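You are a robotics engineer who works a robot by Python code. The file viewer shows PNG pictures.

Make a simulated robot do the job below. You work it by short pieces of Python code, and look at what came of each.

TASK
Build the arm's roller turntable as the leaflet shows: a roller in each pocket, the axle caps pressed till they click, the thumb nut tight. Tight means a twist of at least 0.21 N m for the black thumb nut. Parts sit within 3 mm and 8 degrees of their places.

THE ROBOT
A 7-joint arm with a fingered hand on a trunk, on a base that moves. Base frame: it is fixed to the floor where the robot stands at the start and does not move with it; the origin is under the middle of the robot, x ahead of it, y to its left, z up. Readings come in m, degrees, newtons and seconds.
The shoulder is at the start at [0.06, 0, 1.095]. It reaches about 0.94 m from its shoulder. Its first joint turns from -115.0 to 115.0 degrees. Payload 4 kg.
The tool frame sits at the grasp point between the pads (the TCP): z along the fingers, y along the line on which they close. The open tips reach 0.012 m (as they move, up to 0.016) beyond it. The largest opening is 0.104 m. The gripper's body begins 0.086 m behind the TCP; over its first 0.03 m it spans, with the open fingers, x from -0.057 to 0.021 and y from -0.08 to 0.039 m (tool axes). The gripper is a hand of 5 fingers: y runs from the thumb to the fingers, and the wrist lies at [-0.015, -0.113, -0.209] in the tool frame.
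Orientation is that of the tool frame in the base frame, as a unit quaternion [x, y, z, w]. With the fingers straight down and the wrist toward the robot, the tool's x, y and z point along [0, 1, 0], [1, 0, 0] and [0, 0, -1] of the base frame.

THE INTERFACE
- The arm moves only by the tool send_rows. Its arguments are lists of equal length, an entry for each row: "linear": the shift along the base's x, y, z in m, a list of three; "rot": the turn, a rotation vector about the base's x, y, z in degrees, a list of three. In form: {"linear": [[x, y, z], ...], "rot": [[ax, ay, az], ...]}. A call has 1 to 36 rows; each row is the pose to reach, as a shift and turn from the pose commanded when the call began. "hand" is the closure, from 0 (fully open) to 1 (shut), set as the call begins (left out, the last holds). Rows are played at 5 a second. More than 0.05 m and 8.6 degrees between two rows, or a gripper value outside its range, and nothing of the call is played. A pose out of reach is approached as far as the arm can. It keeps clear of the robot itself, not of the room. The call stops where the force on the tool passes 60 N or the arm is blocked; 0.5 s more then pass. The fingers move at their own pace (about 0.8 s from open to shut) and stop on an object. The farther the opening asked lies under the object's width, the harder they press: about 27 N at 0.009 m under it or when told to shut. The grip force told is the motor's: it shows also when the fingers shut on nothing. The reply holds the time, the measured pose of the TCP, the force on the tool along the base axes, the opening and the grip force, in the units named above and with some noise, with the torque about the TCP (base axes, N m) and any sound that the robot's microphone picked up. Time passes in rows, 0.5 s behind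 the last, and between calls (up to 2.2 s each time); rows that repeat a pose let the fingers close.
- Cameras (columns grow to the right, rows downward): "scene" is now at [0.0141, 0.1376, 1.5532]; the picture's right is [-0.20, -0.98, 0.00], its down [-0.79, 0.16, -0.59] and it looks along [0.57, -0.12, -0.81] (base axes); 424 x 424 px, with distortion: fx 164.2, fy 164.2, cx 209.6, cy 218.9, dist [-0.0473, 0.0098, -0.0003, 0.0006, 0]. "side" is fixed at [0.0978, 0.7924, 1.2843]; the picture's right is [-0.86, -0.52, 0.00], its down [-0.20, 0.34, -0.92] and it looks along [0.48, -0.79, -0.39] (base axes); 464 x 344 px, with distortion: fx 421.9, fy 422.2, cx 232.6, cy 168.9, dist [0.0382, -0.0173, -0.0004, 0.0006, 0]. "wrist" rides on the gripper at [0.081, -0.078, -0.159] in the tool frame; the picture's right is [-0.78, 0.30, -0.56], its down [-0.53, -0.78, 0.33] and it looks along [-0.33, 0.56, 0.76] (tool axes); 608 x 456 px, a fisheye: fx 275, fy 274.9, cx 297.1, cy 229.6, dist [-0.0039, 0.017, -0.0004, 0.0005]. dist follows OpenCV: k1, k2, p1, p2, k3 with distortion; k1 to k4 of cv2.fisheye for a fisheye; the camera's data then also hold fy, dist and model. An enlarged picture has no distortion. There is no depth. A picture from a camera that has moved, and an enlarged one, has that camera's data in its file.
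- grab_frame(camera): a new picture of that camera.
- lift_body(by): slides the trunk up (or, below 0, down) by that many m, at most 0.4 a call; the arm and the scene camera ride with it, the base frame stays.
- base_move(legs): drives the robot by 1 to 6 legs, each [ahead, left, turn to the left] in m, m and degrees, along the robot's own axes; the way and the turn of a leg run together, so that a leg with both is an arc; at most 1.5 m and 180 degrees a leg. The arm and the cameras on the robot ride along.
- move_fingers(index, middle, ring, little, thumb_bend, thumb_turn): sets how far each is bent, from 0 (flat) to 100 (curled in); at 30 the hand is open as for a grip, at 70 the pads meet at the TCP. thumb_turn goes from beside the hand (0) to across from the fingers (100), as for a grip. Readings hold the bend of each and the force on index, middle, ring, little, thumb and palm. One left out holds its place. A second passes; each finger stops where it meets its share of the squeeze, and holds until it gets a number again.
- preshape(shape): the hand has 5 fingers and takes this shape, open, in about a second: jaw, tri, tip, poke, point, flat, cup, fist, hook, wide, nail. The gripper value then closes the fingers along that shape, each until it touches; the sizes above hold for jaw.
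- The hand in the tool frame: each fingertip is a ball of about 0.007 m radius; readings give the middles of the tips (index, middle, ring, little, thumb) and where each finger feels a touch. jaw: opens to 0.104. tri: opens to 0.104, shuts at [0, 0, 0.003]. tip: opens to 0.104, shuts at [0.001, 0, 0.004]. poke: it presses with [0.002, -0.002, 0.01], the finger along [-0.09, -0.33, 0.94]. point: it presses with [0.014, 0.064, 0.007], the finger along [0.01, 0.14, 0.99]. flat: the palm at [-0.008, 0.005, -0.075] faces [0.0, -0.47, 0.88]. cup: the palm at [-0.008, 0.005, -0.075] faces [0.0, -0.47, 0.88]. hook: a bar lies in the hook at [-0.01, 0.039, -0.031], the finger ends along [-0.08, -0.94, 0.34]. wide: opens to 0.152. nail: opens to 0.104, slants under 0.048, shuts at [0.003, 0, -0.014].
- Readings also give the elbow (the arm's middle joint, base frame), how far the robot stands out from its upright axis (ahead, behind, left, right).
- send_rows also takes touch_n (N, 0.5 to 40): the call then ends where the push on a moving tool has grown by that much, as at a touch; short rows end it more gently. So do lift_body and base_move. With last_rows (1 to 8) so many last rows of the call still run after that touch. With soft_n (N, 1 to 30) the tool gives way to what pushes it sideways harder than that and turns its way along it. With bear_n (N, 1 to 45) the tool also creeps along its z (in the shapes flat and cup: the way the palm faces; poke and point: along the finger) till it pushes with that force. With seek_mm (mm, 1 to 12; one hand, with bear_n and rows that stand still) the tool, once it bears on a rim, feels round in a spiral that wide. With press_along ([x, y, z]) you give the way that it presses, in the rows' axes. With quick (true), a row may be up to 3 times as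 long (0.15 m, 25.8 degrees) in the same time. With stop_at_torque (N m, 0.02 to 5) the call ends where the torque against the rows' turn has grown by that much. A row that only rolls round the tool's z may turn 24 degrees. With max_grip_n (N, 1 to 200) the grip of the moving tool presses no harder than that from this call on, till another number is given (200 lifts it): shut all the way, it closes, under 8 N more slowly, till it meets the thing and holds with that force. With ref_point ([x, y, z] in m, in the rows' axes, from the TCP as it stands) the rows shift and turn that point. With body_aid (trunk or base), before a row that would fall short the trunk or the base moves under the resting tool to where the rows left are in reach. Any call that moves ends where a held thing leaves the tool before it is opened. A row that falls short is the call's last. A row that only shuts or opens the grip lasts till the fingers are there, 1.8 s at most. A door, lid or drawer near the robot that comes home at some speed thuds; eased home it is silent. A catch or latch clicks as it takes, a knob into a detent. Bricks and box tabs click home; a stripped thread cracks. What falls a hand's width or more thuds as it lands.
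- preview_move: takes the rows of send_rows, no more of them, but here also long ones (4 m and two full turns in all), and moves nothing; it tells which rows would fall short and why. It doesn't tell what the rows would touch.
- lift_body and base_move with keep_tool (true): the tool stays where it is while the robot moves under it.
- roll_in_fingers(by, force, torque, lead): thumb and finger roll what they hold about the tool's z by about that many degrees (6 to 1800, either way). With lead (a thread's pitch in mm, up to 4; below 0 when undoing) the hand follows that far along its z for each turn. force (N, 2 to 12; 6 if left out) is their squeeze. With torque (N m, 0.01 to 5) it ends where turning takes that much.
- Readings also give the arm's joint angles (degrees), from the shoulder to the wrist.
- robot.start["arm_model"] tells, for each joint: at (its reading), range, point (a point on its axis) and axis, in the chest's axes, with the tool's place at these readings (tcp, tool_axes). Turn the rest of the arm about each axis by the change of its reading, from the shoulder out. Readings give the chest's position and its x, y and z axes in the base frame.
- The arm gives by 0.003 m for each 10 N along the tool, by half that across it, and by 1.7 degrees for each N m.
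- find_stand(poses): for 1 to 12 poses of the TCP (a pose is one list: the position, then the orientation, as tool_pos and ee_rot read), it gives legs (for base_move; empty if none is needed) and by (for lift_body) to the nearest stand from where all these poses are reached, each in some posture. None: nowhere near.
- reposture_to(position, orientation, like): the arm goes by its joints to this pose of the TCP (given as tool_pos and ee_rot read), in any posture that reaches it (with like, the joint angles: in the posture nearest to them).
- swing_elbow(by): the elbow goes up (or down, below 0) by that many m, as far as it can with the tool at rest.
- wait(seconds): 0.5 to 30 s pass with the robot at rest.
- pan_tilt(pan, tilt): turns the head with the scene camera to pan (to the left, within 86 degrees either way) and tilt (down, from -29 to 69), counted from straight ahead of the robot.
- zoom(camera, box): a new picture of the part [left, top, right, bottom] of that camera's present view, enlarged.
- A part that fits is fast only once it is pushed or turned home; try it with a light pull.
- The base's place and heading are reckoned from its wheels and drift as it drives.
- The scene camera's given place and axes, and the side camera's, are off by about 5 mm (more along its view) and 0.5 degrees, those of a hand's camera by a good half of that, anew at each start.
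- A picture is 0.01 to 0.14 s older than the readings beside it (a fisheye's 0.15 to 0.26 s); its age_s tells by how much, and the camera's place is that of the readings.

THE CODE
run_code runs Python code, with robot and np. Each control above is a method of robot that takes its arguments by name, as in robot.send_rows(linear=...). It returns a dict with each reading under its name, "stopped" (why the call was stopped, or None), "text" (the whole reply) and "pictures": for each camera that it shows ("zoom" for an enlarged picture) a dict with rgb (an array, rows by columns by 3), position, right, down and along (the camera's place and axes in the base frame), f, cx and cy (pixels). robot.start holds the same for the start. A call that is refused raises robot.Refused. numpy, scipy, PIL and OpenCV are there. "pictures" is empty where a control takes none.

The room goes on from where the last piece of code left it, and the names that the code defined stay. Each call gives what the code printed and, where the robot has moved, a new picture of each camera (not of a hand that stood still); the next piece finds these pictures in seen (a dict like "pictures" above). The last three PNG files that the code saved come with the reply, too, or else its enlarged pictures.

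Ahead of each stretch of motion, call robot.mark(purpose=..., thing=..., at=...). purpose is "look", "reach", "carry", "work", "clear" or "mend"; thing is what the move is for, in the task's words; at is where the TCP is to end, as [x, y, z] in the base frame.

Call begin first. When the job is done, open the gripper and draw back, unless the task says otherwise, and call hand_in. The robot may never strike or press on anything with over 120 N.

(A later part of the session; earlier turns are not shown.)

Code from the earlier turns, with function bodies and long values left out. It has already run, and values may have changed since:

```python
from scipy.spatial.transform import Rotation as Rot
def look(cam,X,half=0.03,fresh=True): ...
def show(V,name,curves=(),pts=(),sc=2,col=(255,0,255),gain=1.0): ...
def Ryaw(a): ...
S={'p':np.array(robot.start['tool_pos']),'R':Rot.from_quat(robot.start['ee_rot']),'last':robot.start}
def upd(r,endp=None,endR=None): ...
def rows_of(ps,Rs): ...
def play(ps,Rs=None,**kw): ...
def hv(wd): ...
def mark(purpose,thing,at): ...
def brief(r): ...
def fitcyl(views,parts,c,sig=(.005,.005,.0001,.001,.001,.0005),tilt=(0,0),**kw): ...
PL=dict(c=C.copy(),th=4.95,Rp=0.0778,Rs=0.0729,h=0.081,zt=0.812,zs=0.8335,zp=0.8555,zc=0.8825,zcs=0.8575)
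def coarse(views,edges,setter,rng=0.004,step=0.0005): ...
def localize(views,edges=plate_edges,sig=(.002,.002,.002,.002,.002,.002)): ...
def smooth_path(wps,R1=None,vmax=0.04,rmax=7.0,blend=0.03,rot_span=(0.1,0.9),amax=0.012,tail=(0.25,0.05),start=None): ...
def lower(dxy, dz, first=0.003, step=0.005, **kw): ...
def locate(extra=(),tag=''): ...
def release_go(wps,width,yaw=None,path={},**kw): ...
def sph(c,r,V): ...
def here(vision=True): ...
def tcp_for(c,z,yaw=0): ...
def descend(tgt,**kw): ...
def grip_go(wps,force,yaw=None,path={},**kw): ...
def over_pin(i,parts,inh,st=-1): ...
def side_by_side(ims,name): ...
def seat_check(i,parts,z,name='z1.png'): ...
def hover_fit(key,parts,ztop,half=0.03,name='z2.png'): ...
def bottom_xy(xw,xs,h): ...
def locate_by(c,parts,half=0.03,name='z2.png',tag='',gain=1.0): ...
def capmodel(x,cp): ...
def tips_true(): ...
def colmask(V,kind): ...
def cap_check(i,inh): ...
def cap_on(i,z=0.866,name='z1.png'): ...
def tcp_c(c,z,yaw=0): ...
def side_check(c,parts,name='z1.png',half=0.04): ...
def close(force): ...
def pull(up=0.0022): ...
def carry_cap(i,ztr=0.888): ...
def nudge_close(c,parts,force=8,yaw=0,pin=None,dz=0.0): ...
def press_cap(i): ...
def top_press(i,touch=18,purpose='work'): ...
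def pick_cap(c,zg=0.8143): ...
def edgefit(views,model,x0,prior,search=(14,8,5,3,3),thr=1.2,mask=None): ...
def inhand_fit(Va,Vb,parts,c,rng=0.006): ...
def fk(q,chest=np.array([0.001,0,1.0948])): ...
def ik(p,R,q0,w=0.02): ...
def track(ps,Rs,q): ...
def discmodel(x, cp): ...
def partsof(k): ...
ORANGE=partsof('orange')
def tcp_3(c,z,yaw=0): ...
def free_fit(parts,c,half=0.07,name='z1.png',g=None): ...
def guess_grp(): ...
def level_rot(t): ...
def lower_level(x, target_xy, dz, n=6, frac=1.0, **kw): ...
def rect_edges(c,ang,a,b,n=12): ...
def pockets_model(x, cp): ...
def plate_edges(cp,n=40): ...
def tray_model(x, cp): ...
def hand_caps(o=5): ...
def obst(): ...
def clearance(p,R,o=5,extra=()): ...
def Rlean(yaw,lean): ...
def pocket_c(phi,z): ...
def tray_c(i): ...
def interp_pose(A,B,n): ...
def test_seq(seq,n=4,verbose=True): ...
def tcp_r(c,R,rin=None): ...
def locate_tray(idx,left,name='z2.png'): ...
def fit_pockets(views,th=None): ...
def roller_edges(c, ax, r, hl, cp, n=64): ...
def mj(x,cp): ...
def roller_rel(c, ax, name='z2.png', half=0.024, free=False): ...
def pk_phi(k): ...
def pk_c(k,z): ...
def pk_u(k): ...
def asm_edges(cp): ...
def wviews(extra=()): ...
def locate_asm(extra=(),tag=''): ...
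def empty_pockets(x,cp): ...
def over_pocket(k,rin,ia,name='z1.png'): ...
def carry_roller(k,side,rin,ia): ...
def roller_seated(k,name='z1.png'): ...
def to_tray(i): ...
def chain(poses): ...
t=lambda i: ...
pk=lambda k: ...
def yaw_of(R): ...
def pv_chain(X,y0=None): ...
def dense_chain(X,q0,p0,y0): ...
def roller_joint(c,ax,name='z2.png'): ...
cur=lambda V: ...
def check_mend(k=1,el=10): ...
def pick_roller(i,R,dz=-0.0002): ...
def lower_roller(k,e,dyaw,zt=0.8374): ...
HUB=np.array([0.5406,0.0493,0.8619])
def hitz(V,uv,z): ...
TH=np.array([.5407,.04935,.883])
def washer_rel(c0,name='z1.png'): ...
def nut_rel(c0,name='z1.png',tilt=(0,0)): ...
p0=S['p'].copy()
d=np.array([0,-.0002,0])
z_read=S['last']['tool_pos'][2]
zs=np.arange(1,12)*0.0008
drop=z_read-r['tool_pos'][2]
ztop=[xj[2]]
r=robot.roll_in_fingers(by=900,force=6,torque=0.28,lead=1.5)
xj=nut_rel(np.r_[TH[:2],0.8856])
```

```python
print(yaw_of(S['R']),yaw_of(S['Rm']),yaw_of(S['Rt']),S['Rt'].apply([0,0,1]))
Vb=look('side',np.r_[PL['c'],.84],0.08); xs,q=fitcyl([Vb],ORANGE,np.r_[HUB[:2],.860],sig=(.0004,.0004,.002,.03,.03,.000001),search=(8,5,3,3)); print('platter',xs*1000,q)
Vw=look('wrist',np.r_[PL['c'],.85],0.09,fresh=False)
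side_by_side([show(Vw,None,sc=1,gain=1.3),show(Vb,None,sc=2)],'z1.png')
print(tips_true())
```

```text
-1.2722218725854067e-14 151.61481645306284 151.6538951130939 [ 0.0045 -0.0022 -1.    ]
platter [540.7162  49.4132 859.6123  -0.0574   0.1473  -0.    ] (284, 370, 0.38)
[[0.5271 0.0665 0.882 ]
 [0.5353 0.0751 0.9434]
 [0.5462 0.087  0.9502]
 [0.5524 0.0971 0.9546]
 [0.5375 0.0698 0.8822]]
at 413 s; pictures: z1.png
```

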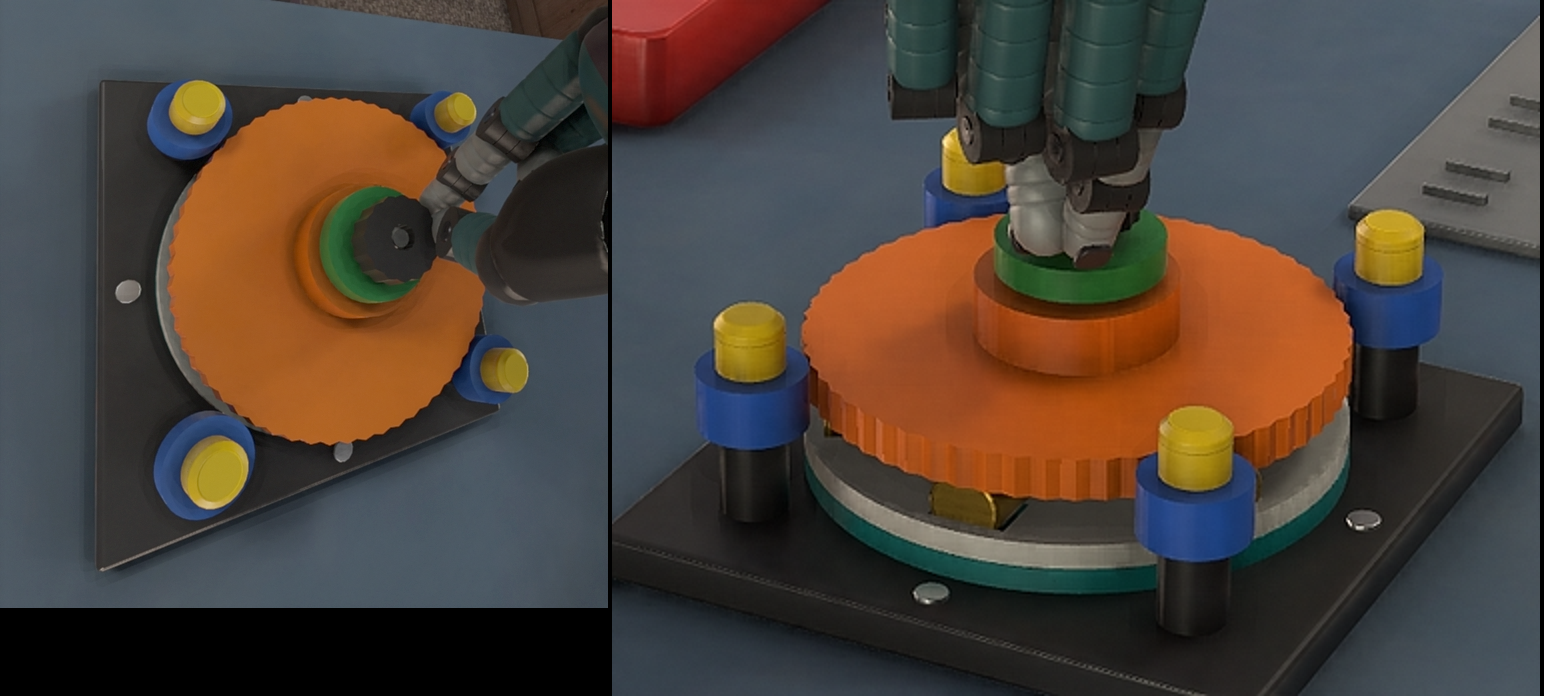

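```python
S['R']=Ryaw(yaw_of(S['Rm'])); S['p']=S['true'].copy(); YK=-60; PIN_K=np.array([-.0010,-.0008,0])
gK=np.r_[(TH-Ryaw(YK).apply(PIN_K))[:2],0.8848]; g2=gK+[0,0,.021]; p0=S['p'].copy(); y0=yaw_of(S['R'])-360
away=(p0-TH); away[2]=0; away/=np.linalg.norm(away)
ps=[p0+away*.001+[0,0,.005],p0+away*.002+[0,0,.014],p0+away*.002+[0,0,.022]]; ys=[y0,y0,y0+3]
n=19; w=np.r_[.6,np.ones(n-3),.6,.25]; u=np.cumsum(w)/w.sum(); pa=ps[-1].copy()
for f in u: ps.append(pa+(g2-pa)*f); ys.append(y0+3+(YK-y0-3)*f)
ps.append(g2); ys.append(YK); Rs=[Ryaw(y) for y in ys]; print(np.diff(ys).max())
pv=robot.preview_move(**rows_of(ps,Rs))['text']; print(pv); assert pv.startswith('every')
mark('mend','thumb nut',gK)
r=play(ps,Rs); brief(r)
r=robot.preshape(shape='tri'); upd(r); brief(r)
xj=nut_rel(np.r_[TH[:2],0.8854]); ztop.append(xj[2])
```

```text
8.331529143090961
every row is in reach
fingertips at the last pose, as now bent (base frame): [[0.546, 0.052, 0.902], [0.535, 0.048, 0.964], [0.519, 0.043, 0.969], [0.508, 0.038, 0.974], [0.536, 0.055, 0.903]]
stopped=None time_s=417.4 tool_pos=[0.5437, 0.0519, 0.9041] ft_force=[-0.6, -0.6, 0.4] moment=[0.03, 0.04, 0.03] gripper_width=0.0001 gripper_force=7.8 finger forces=[0.0, 0.1, 0.1, 0.1, 0.0, 0.0] joint angles=[23.6, 54.6, 59.3, 103.2, 91.5, -79.3, -47.9] tips [0.0037, 0.0017, 0.0041] [-0.0036, -0.0051, 0.0031]
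stopped=None time_s=418.3 tool_pos=[0.5436, 0.0521, 0.904] ft_force=[-0.7, -0.2, -0.1] moment=[0.03, 0.0, -0.02] gripper_width=0.0922 gripper_force=0.1 finger forces=[0.0, 0.0, 0.0, 0.0, 0.0, 0.0] joint angles=[23.6, 54.5, 59.3, 103.3, 91.5, -79.2, -47.9] tips [0.0071, 0.0549, 0.0039] [-0.0003, -0.0565, 0.0019]
nut 5 (561, 706, 0.33) true [543.62  50.6  904.41] true-read [ 0.02 -1.5   0.41] rot [-0.29  0.08  0.01]
wrist [540.86  49.69 885.4 ] [-0.61 -1.9 ] (120, 241, 1.05)
side [540.51  49.09 885.4 ] [-2.35  1.82] (141, 228, 0.8)
joint [540.72  49.26 884.74] [-0.29 -1.27] (235, 464, 0.99) to go [-0.02  0.09] in hand [-3.22 -0.23 19.67]
at 425 s; pictures: scene, wrist, side, z1.png
```

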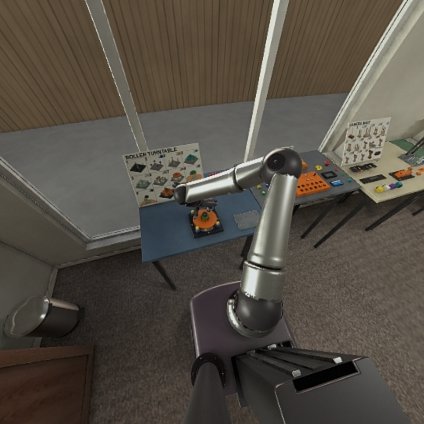

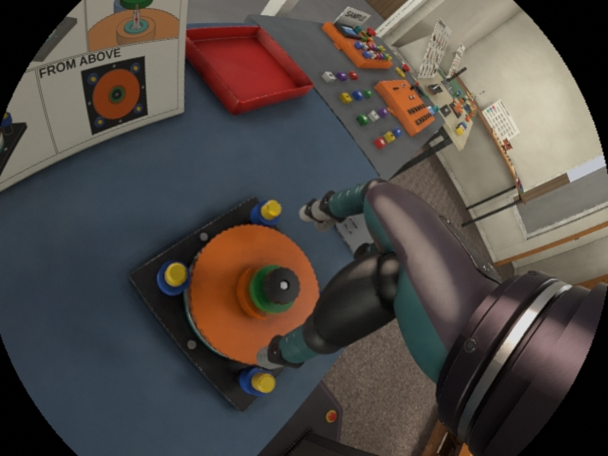

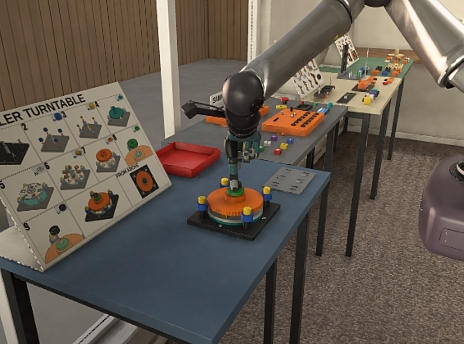

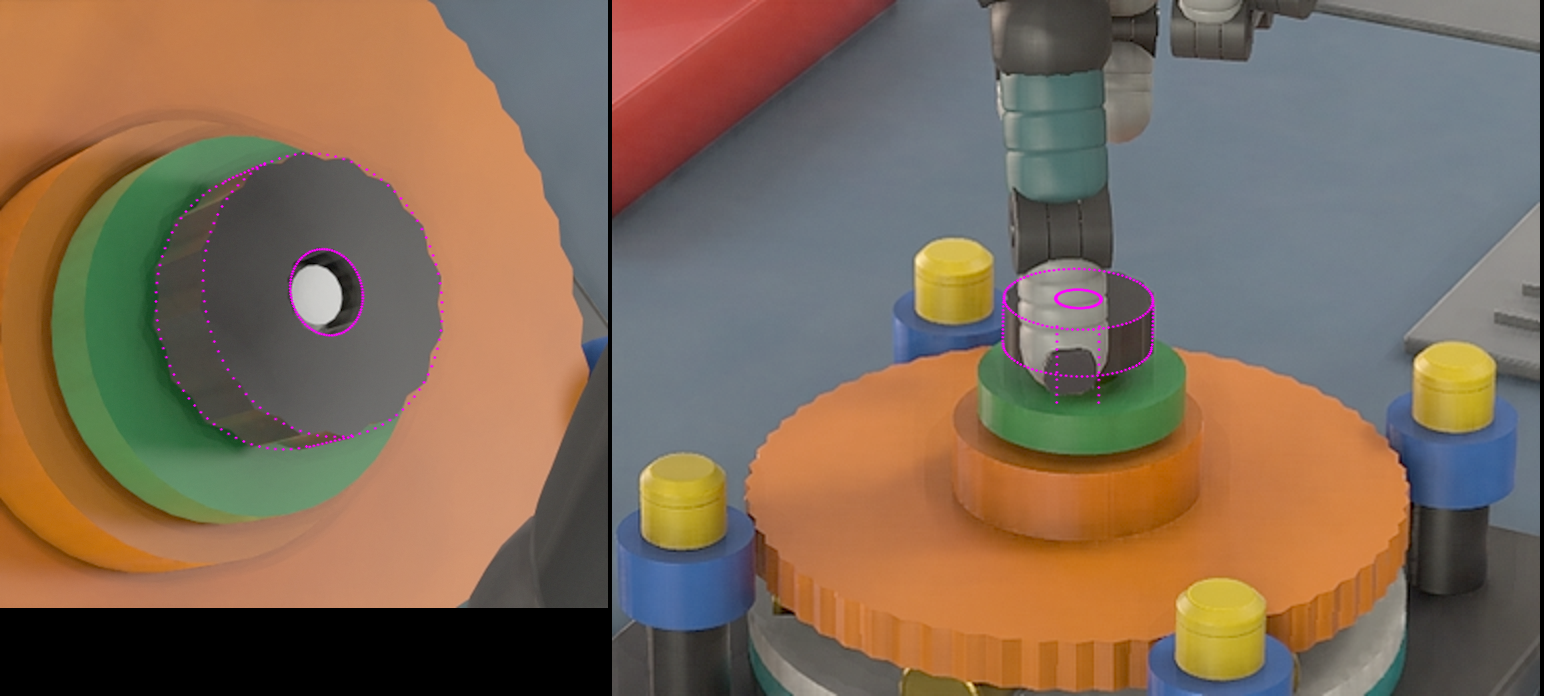

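```python
S['p']=S['true'].copy(); p0=S['p'].copy(); tgt=np.r_[(TH-Ryaw(YK).apply(PIN_K))[:2],0.8843]; d=tgt-p0; print(d*1000)
mark('mend','thumb nut',tgt)
fs=(.1,.28,.5,.72,.9,.98,1,1)
r=play([p0+np.r_[d[:2]*min(1,f*2),d[2]*f] for f in fs],hand=hv(0.038),touch_n=3.5); brief(r); print(r['fingertips'])
xj=nut_rel(np.r_[TH[:2],0.8850]); print('axis in hand',S['Rt'].inv().apply(np.r_[TH[:2],.885]-S['true'])*1000)
```

```text
[ -1.65    -1.4466 -20.1133]
stopped=None time_s=427.5 tool_pos=[0.5425, 0.0493, 0.8833] ft_force=[0.6, -1.2, 1.0] moment=[0.01, 0.01, -0.03] gripper_width=0.0378 gripper_force=0.1 finger forces=[0.0, 0.0, 0.0, 0.1, 0.0, 0.0] joint angles=[22.8, 56.4, 57.5, 103.6, 89.5, -78.1, -45.9] tips [0.0086, 0.026, 0.0038] [0.0002, -0.0266, 0.0031]
[[0.0086, 0.026, 0.0038], [-0.0083, 0.0259, 0.0043], [-0.0252, -0.0075, -0.0544], [-0.0371, -0.0081, -0.0612], [0.0002, -0.0266, 0.0031]]
nut 5 (577, 720, 0.33) true [542.33  49.27 885.09] true-read [-0.17 -0.03  1.79] rot [-0.16  0.19 -0.03]
wrist [540.7   49.54 885.  ] [-1.87 -1.33] (96, 240, 1.32)
side [540.1   49.92 885.  ] [-2.66  3.94] (149, 228, 0.68)
joint [540.5   49.16 884.37] [-3.02  0.72] (216, 471, 1.11) to go [0.2  0.19] in hand [-1.64 -0.82  0.72]
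axis in hand [-1.3669 -0.8865  0.0919]
at 428 s; pictures: scene, wrist, side, z1.png
```

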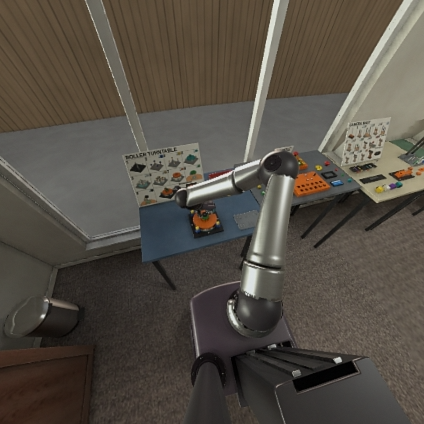

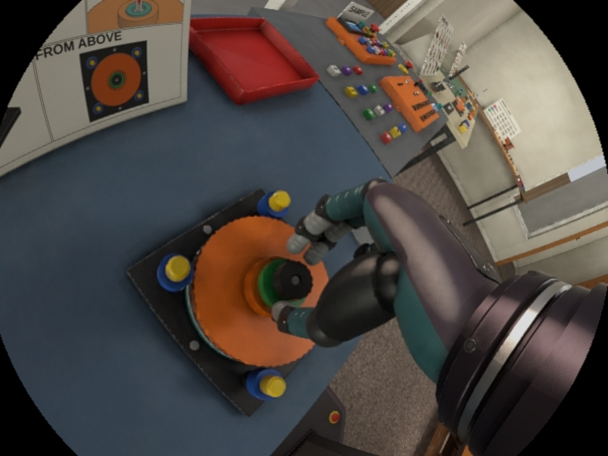

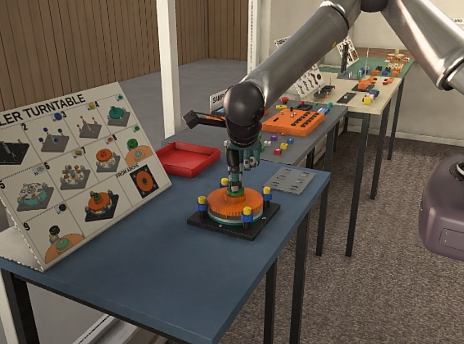

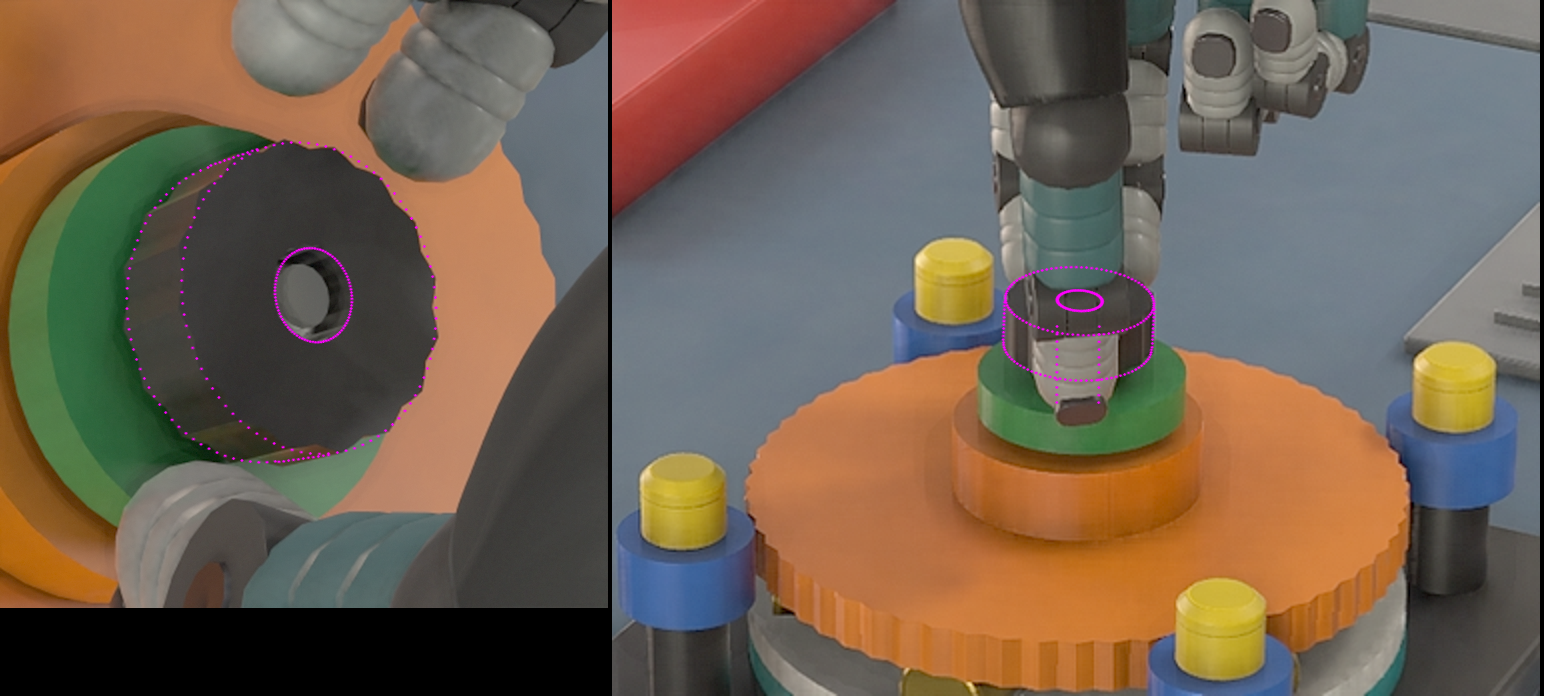

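```python
mark('work','thumb nut',S['p']); r=play([S['p']]*5,hand=1.0,max_grip_n=25); brief(r); print(r['fingertips'])
xj=nut_rel(np.r_[TH[:2],0.8850]); print('axis in hand',S['Rt'].inv().apply(np.r_[TH[:2],.885]-S['true'])*1000)
V0=S['Va']
```

```text
stopped=None time_s=429.7 tool_pos=[0.5424, 0.0498, 0.8831] ft_force=[0.9, 2.4, 0.2] moment=[0.03, -0.02, 0.0] gripper_width=0.0175 gripper_force=25.2 finger forces=[11.4, 11.5, 0.1, 0.1, 23.2, 0.1] joint angles=[22.8, 56.5, 57.5, 103.7, 89.5, -78.1, -45.9] tips [0.0085, 0.0145, 0.0046] [0.0001, -0.0186, 0.0037]
  extra {'mean force': [-0.21, 0.72, -0.01], 'touch': [[0.0068, 0.0114, 0.0038], [-0.0082, 0.0114, 0.0033], None, None, [0.0, -0.0148, 0.0028]]}
[[0.0085, 0.0145, 0.0046], [-0.0087, 0.0152, 0.0041], [-0.0257, -0.0065, -0.064], [-0.0361, -0.0066, -0.069], [0.0001, -0.0186, 0.0037]]
nut 5 (564, 722, 0.35) true [542.3   49.7  884.86] true-read [-0.1  -0.1   1.76] rot [-0.14  0.16 -0.01]
wrist [540.82  50.03 885.  ] [-3.14 -1.22] (81, 220, 1.51)
side [539.98  50.12 885.  ] [-1.18  0.33] (144, 226, 0.63)
joint [540.44  49.45 884.43] [ 0.03 -0.14] (207, 446, 1.09) to go [ 0.26 -0.1 ] in hand [-1.74 -0.72  0.42]
axis in hand [-1.5593 -0.5027 -0.1445]
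at 430 s; pictures: scene, wrist, side, z1.png
```

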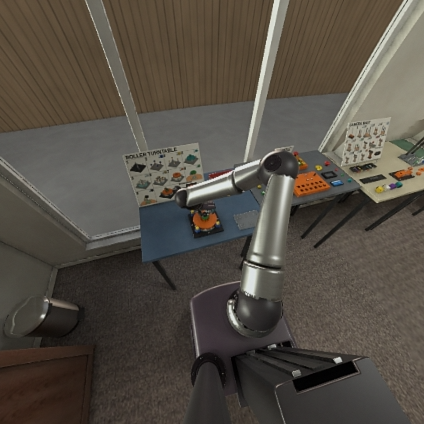

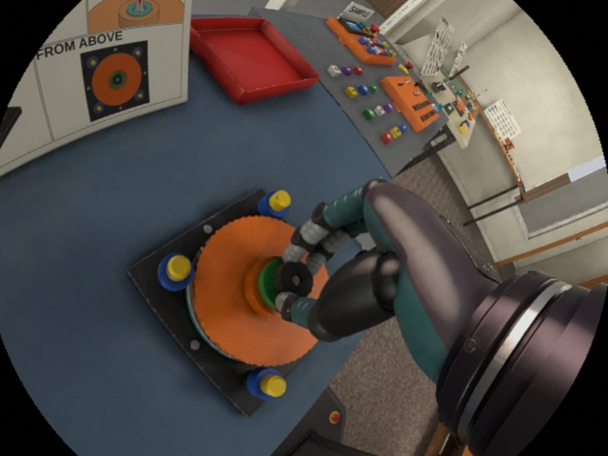

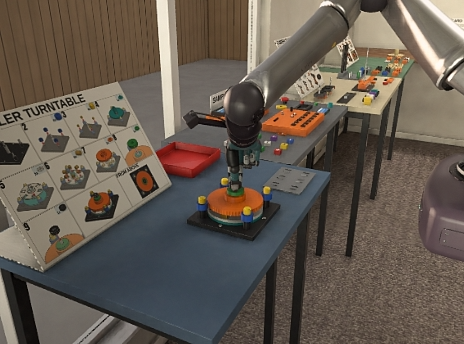

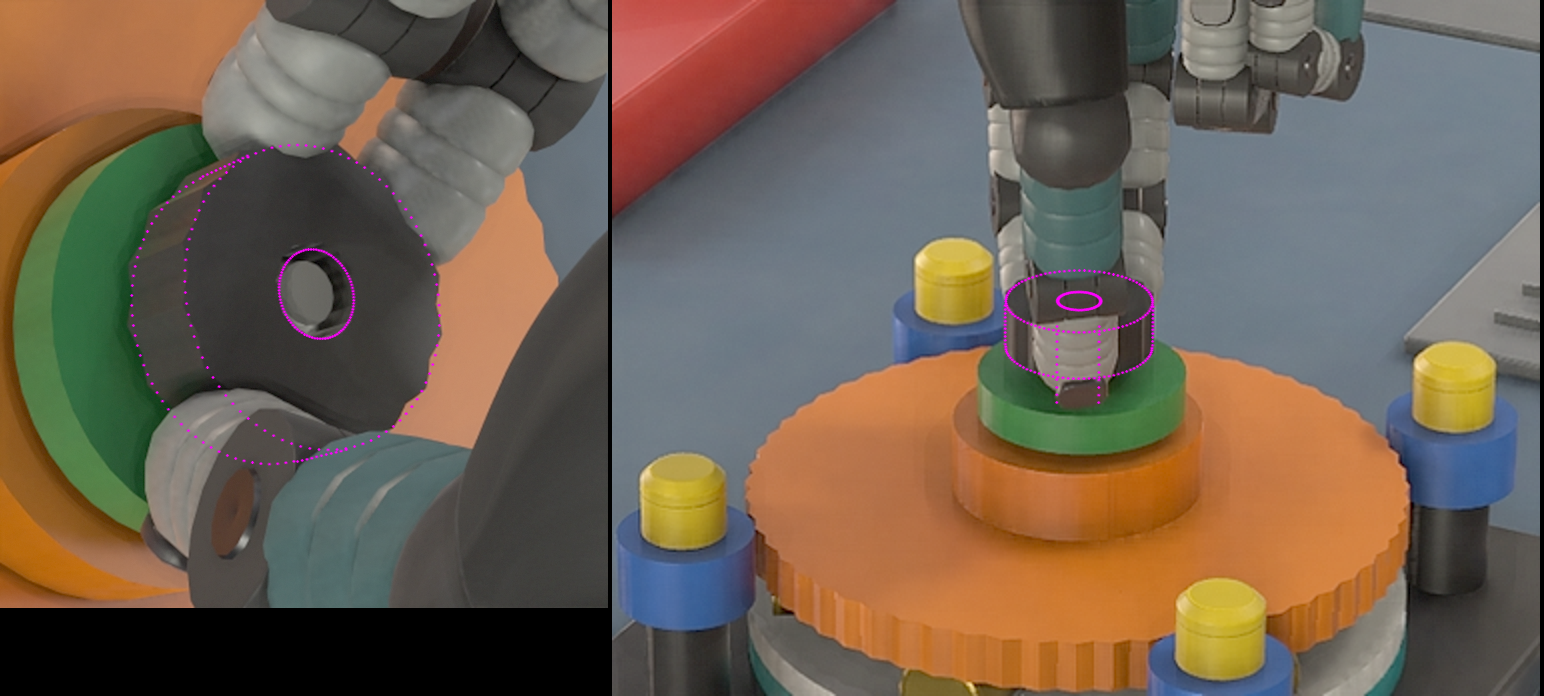

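```python
ref=np.r_[(TH-S['true'])[:2],0]; print(ref*1000)
def twist(total,step,tq):
    n=int(round(total/step)); mark('work','thumb nut',S['true'])
    r=robot.send_rows(linear=[[0.,0.,0.]]*n,rot=[[0.,0.,-step*(i+1)] for i in range(n)],ref_point=[float(x) for x in ref],stop_at_torque=tq)
    upd(r); S['R']=Ryaw(yaw_of(Rot.from_quat(r['ee_rot']))); brief(r); print('yaw',yaw_of(S['R']),r['fingertips']); return r
r=twist(45,1.5,0.27)
xj=nut_rel(np.r_[TH[:2],0.8847]); print('axis in hand',S['Rt'].inv().apply(np.r_[TH[:2],.885]-S['true'])*1000)
```

```text
[-1.6013 -0.3475  0.    ]
stopped=stopped in row 18: the torque grew by the amount asked; the commanded pose is now the measured one time_s=435.7 tool_pos=[0.5417, 0.0505, 0.8844] ft_force=[0.8, 1.7, -0.2] moment=[0.0, -0.04, 0.23] gripper_width=0.0172 gripper_force=24.5 finger forces=[16.9, 9.9, 0.0, 0.1, 24.8, 0.1] joint angles=[17.7, 60.2, 56.3, 93.1, 101.1, -89.6, -31.9] tips [0.0087, 0.0159, 0.0036] [-0.0007, -0.0188, 0.0029]
  extra {'touch': [[0.0071, 0.0121, 0.0041], [-0.008, 0.0106, 0.0027], None, None, [0.0001, -0.0136, 0.0031]], 'stopped in row 18': 'the torque grew by the amount asked; the commanded pose is now the measured one'}
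yaw -84.72677982440229 [[0.0087, 0.0159, 0.0036], [-0.0096, 0.0156, 0.0028], [-0.0263, -0.0053, -0.0664], [-0.037, -0.0054, -0.0708], [-0.0007, -0.0188, 0.0029]]
nut 5 (596, 750, 0.35) true [542.04  49.28 884.77] true-read [ 0.34 -1.22  0.37] rot [-0.17  0.17 -0.25]
wrist [540.78  49.26 884.7 ] [ 0.29 -1.61] (89, 227, 1.37)
side [541.57  49.82 884.7 ] [-2.76 -0.22] (163, 235, 0.56)
joint [540.71  49.2  884.59] [-0.45 -1.4 ] (230, 451, 0.97) to go [-0.01  0.15] in hand [-1.33 -0.03  0.18]
axis in hand [-1.3309 -0.1833 -0.231 ]
at 436 s; pictures: scene, wrist, side, z1.png
```

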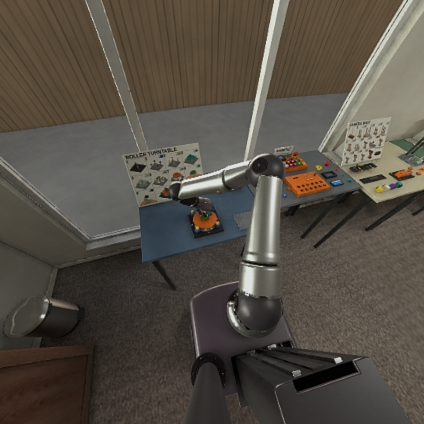

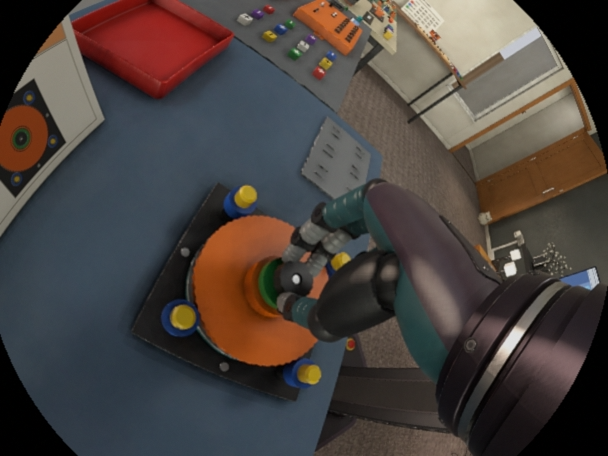

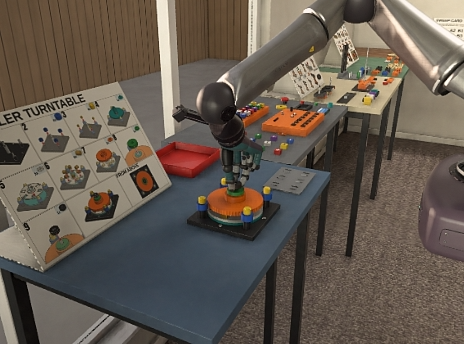

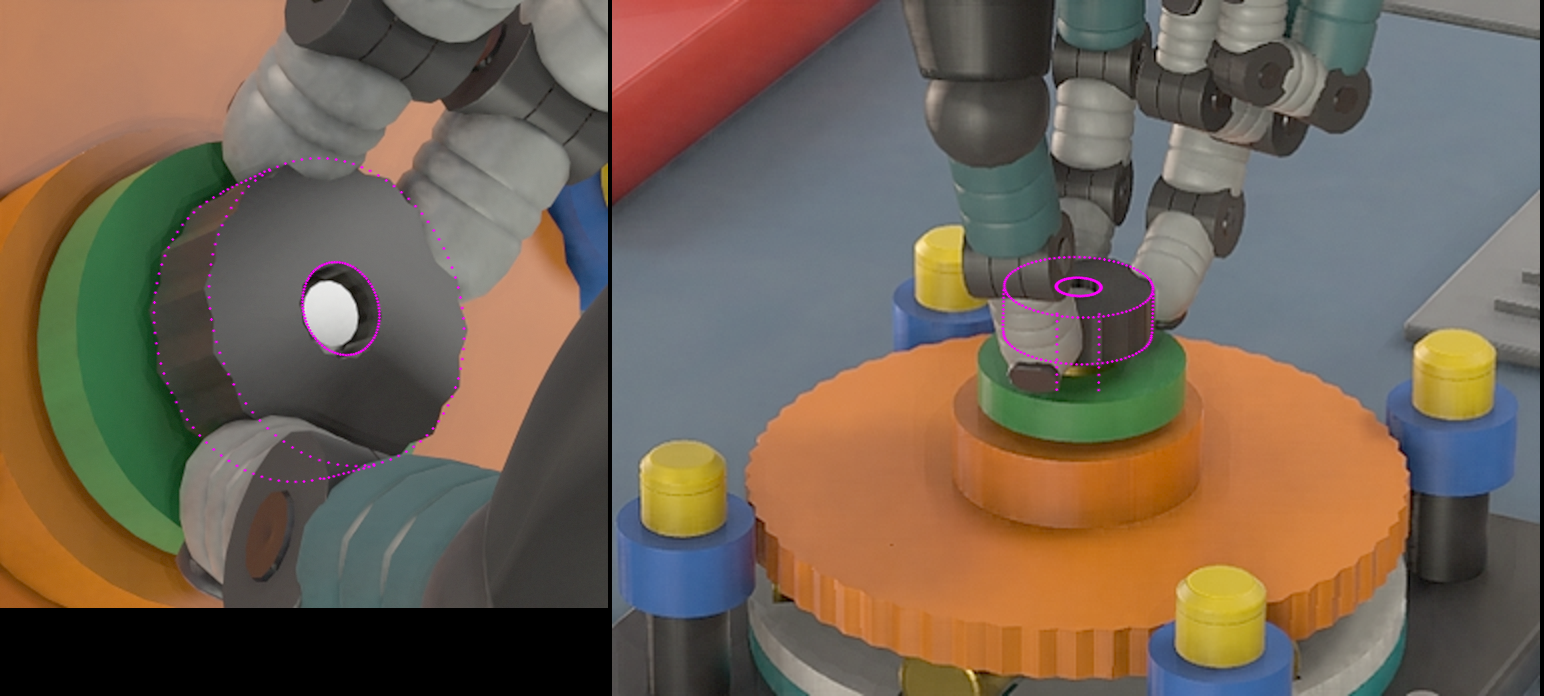

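```python
ms=[]
for i in range(4):
    a=robot.grab_frame(camera='side'); ms.append((a.get('time_s'),a.get('moment')))
print(ms)
r=robot.wait(seconds=0.5); upd(r); brief(r)
```

```text
[(None, None), (None, None), (None, None), (None, None)]
stopped=None time_s=436.2 tool_pos=[0.5417, 0.0505, 0.8844] ft_force=[0.7, 1.4, 0.5] moment=[0.0, -0.03, 0.24] gripper_width=0.0172 gripper_force=24.6 finger forces=[17.1, 10.0, 0.0, 0.1, 24.6, 0.1] joint angles=[17.7, 60.2, 56.3, 93.1, 101.1, -89.6, -32.0] tips [0.0087, 0.0159, 0.0036] [-0.0007, -0.0188, 0.0029]
  extra {'mean force': [1.74, 1.83, -0.24], 'touch': [[0.007, 0.0118, 0.0035], [-0.0073, 0.0111, 0.0033], None, None, [-0.0003, -0.0142, 0.0025]]}
at 436 s; pictures: scene, wrist, side
```

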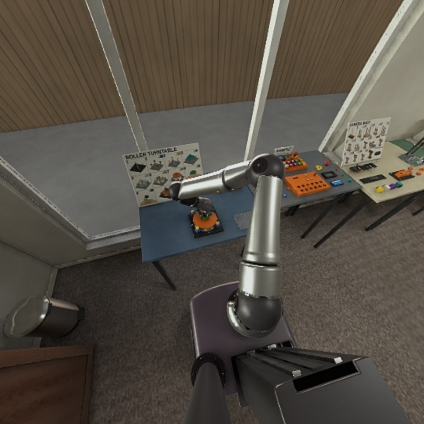

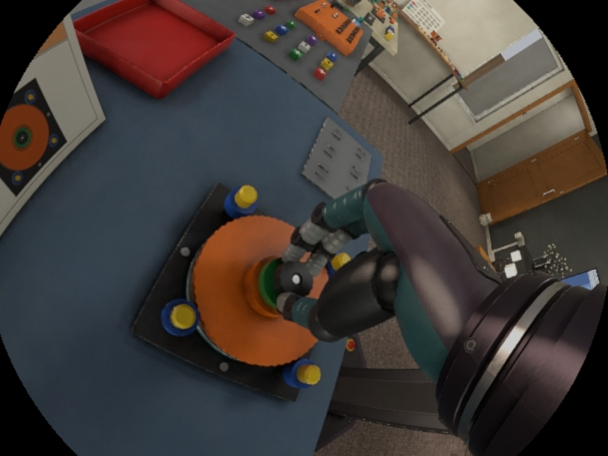

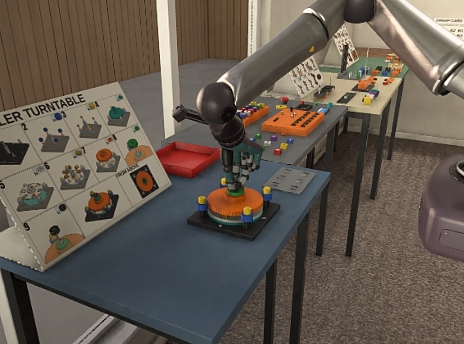

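```python
ref=np.r_[(TH-S['true'])[:2],0]
r=twist(7,1.0,0.09); print(r['text'][-200:])
```

```text
stopped=None time_s=438.2 tool_pos=[0.5452, 0.0437, 0.8828] ft_force=[3.3, -10.3, -0.1] moment=[0.01, 0.0, 0.02] gripper_width=0.0144 gripper_force=24.7 finger forces=[0.0, 8.9, 0.0, 0.0, 0.1, 0.1] joint angles=[16.8, 61.3, 55.4, 89.8, 104.3, -92.2, -27.8] tips [0.0082, 0.0087, 0.0026] [0.0145, 0.0042, -0.0066]
  extra {'touch': [None, [-0.0071, 0.0065, 0.0017], None, None, None]}
yaw -92.52024427129007 [[0.0082, 0.0087, 0.0026], [-0.0097, 0.0098, 0.0018], [-0.0263, -0.0053, -0.0664], [-0.037, -0.0054, -0.0708], [0.0145, 0.0042, -0.0066]]
3]
stands out: [0.585, 0.276, 0.276, 0.276]
chest position: [0.0028, -0.0007, 1.0987]
chest axes: [[1.0, -0.0013, -0.0024], [0.0013, 1.0, 0.0006], [0.0024, -0.0006, 1.0]]
head pan, tilt: [-11.7, 54.1]
at 438 s; pictures: scene, wrist, side
```

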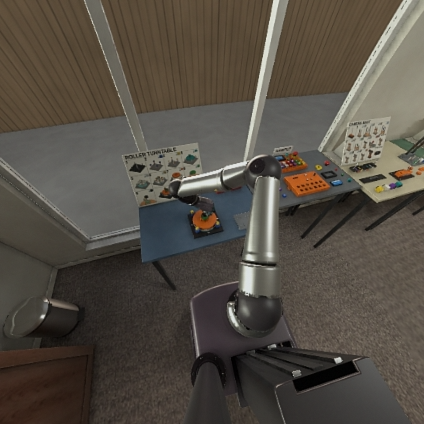

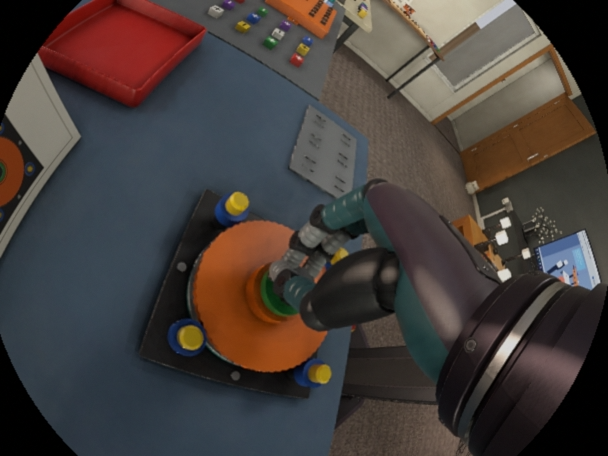

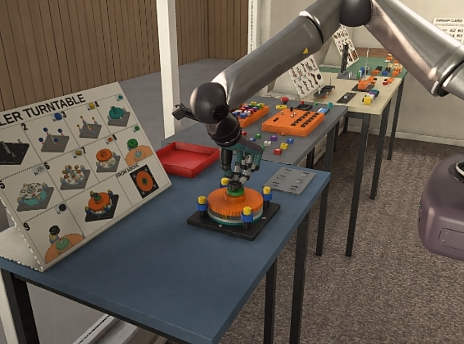

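```python
xj=nut_rel(np.r_[TH[:2],0.8847],name='z1.png'); print('axis in hand',S['Rt'].inv().apply(np.r_[TH[:2],.885]-S['true'])*1000)
print(tips_true()*1000); print(r['bend'])
side_by_side([show(look('wrist',TH,0.04,fresh=False),None,sc=1,gain=1.5),show(look('side',TH+[0,0,.005],0.02),None,sc=2,gain=1.5)],'z2.png')
```

```text
nut 5 (589, 747, 0.33) true [544.67  45.23 883.64] true-read [-0.53  1.53  0.84] rot [-0.22  0.08  0.47]
wrist [540.    50.12 884.7 ] [-6.71  5.62] (51, 133, 1.62)
side [540.45  49.5  884.7 ] [-0.14 -0.63] (211, 246, 0.38)
joint [540.32  49.83 884.86] [-1.83 -0.04] (234, 364, 0.64) to go [ 0.38 -0.48] in hand [-4.51 -4.44 -1.25]
axis in hand [-4.1139 -3.9721 -1.3806]
[[551.6565  36.2665 881.0654]
 [533.7264  35.8179 881.8213]
 [517.515   51.6073 949.9586]
 [506.8148  52.1017 954.3312]
 [558.0926  40.548  890.2754]]
[71.0, 70.0, 100.0, 100.0, 77.0, 95.0]
at 438 s; pictures: z1.png, z2.png
```

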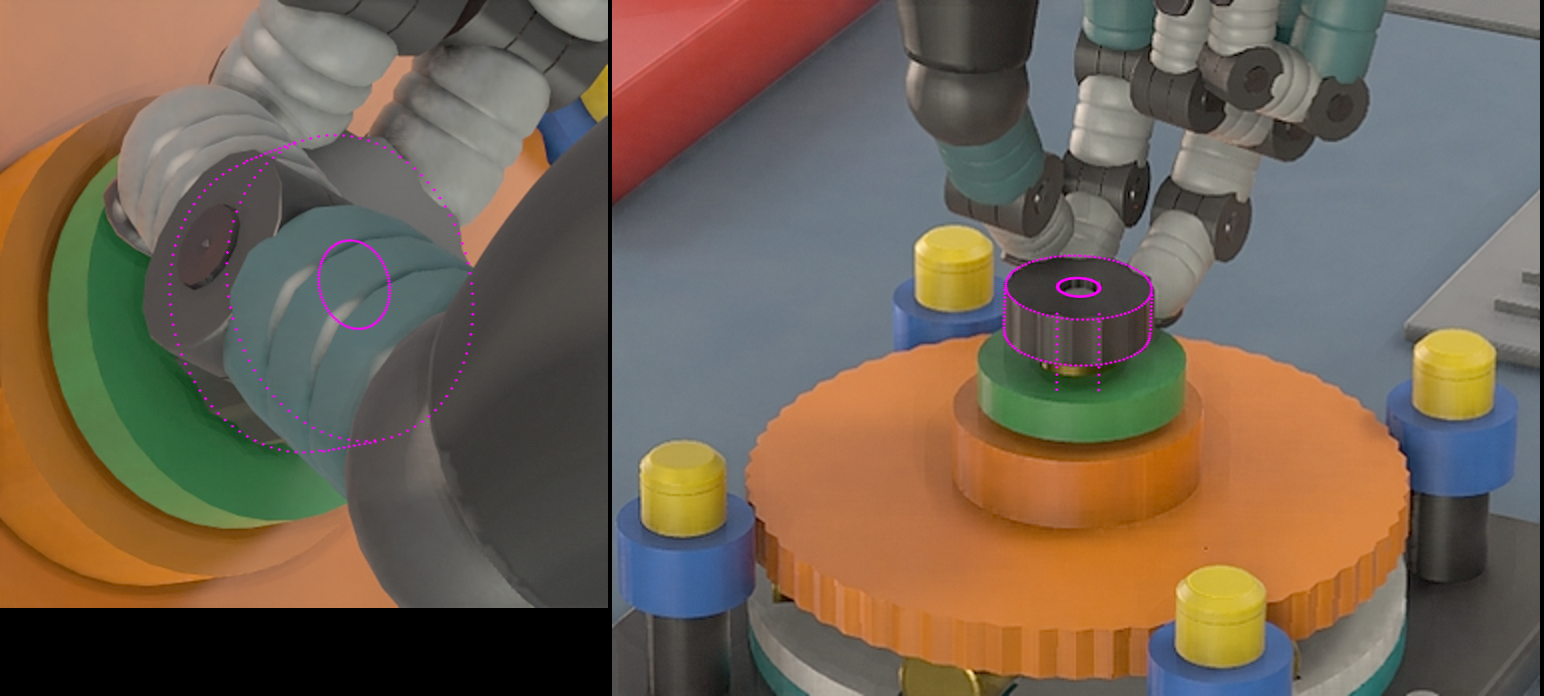

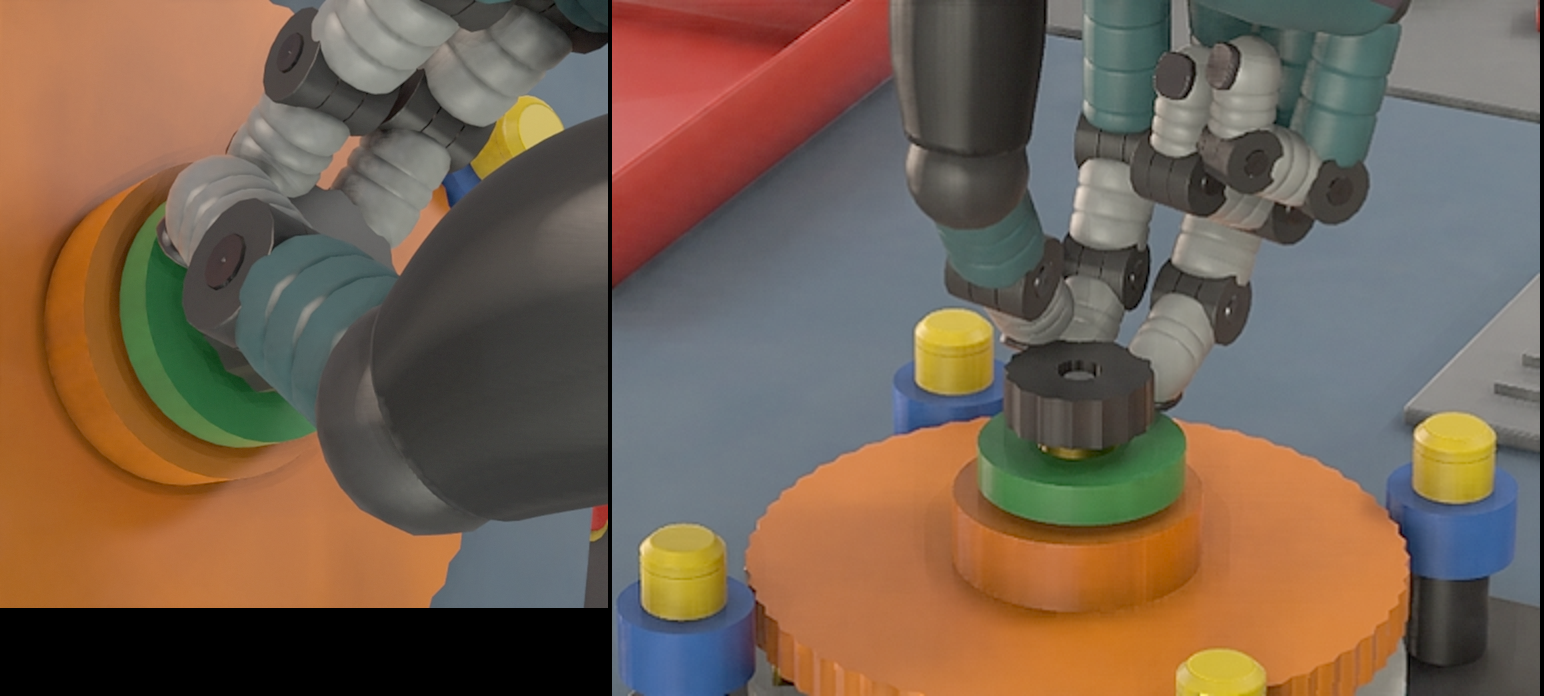

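```python
S['p']=np.array([.5420,.0493,.8848]); YK=yaw_of(S['R']); p0=S['p'].copy()
mark('mend','thumb nut',p0+[0,0,.018])
r=play([p0+[0,0,z] for z in (.002,.008,.014,.018)],hand=1.0,max_grip_n=3); brief(r)
r=play([S['p']]*3,hand=hv(0.040)); brief(r); print(r['fingertips'])
xj=nut_rel(np.r_[TH[:2],0.8847],name='z1.png'); print('axis in hand',S['Rt'].inv().apply(np.r_[TH[:2],.885]-S['true'])*1000)
```

```text
stopped=stopped in row 4: the held thing left the tool; the commanded pose is now the measured one time_s=439.6 tool_pos=[0.5423, 0.0487, 0.8969] ft_force=[0.1, -0.4, 0.0] moment=[0.02, 0.01, 0.03] gripper_width=0.0075 gripper_force=4.0 finger forces=[0.0, 0.0, 0.1, 0.0, 0.0, 0.1] joint angles=[17.0, 59.8, 56.2, 89.9, 105.5, -93.0, -28.4] tips [0.0077, 0.0077, 0.0041] [0.0013, -0.0072, 0.0014]
  extra {'stopped in row 4': 'the held thing left the tool; the commanded pose is now the measured one'}
stopped=None time_s=441.1 tool_pos=[0.5421, 0.0484, 0.8967] ft_force=[0.3, -0.1, -0.9] moment=[0.0, 0.02, 0.01] gripper_width=0.0408 gripper_force=0.2 finger forces=[0.1, 0.0, 0.0, 0.0, 0.0, 0.0] joint angles=[17.0, 59.8, 56.2, 89.9, 105.5, -93.0, -28.4] tips [0.0084, 0.0271, 0.0041] [-0.0002, -0.0275, 0.002]
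  extra {'mean force': [0.24, -0.05, 0.15]}
[[0.0084, 0.0271, 0.0041], [-0.0089, 0.0266, 0.0039], [-0.0247, -0.0074, -0.0544], [-0.0359, -0.0085, -0.061], [-0.0002, -0.0275, 0.002]]
nut 5 (643, 796, 0.32) true [541.99  46.16 896.86] true-read [-0.11 -2.24  0.16] rot [-0.19  0.19 -0.07]
wrist [540.73  49.32 884.7 ] [-1.72 -0.53] (100, 244, 1.26)
side [540.52  49.37 884.7 ] [0.53 0.58] (204, 239, 0.37)
joint [540.73  49.19 884.57] [-0.18 -0.24] (284, 476, 0.68) to go [-0.03  0.16] in hand [-1.41 -2.96 12.29]
axis in hand [-1.4446 -3.1227 11.8628]
at 441 s; pictures: scene, wrist, side, z1.png
```

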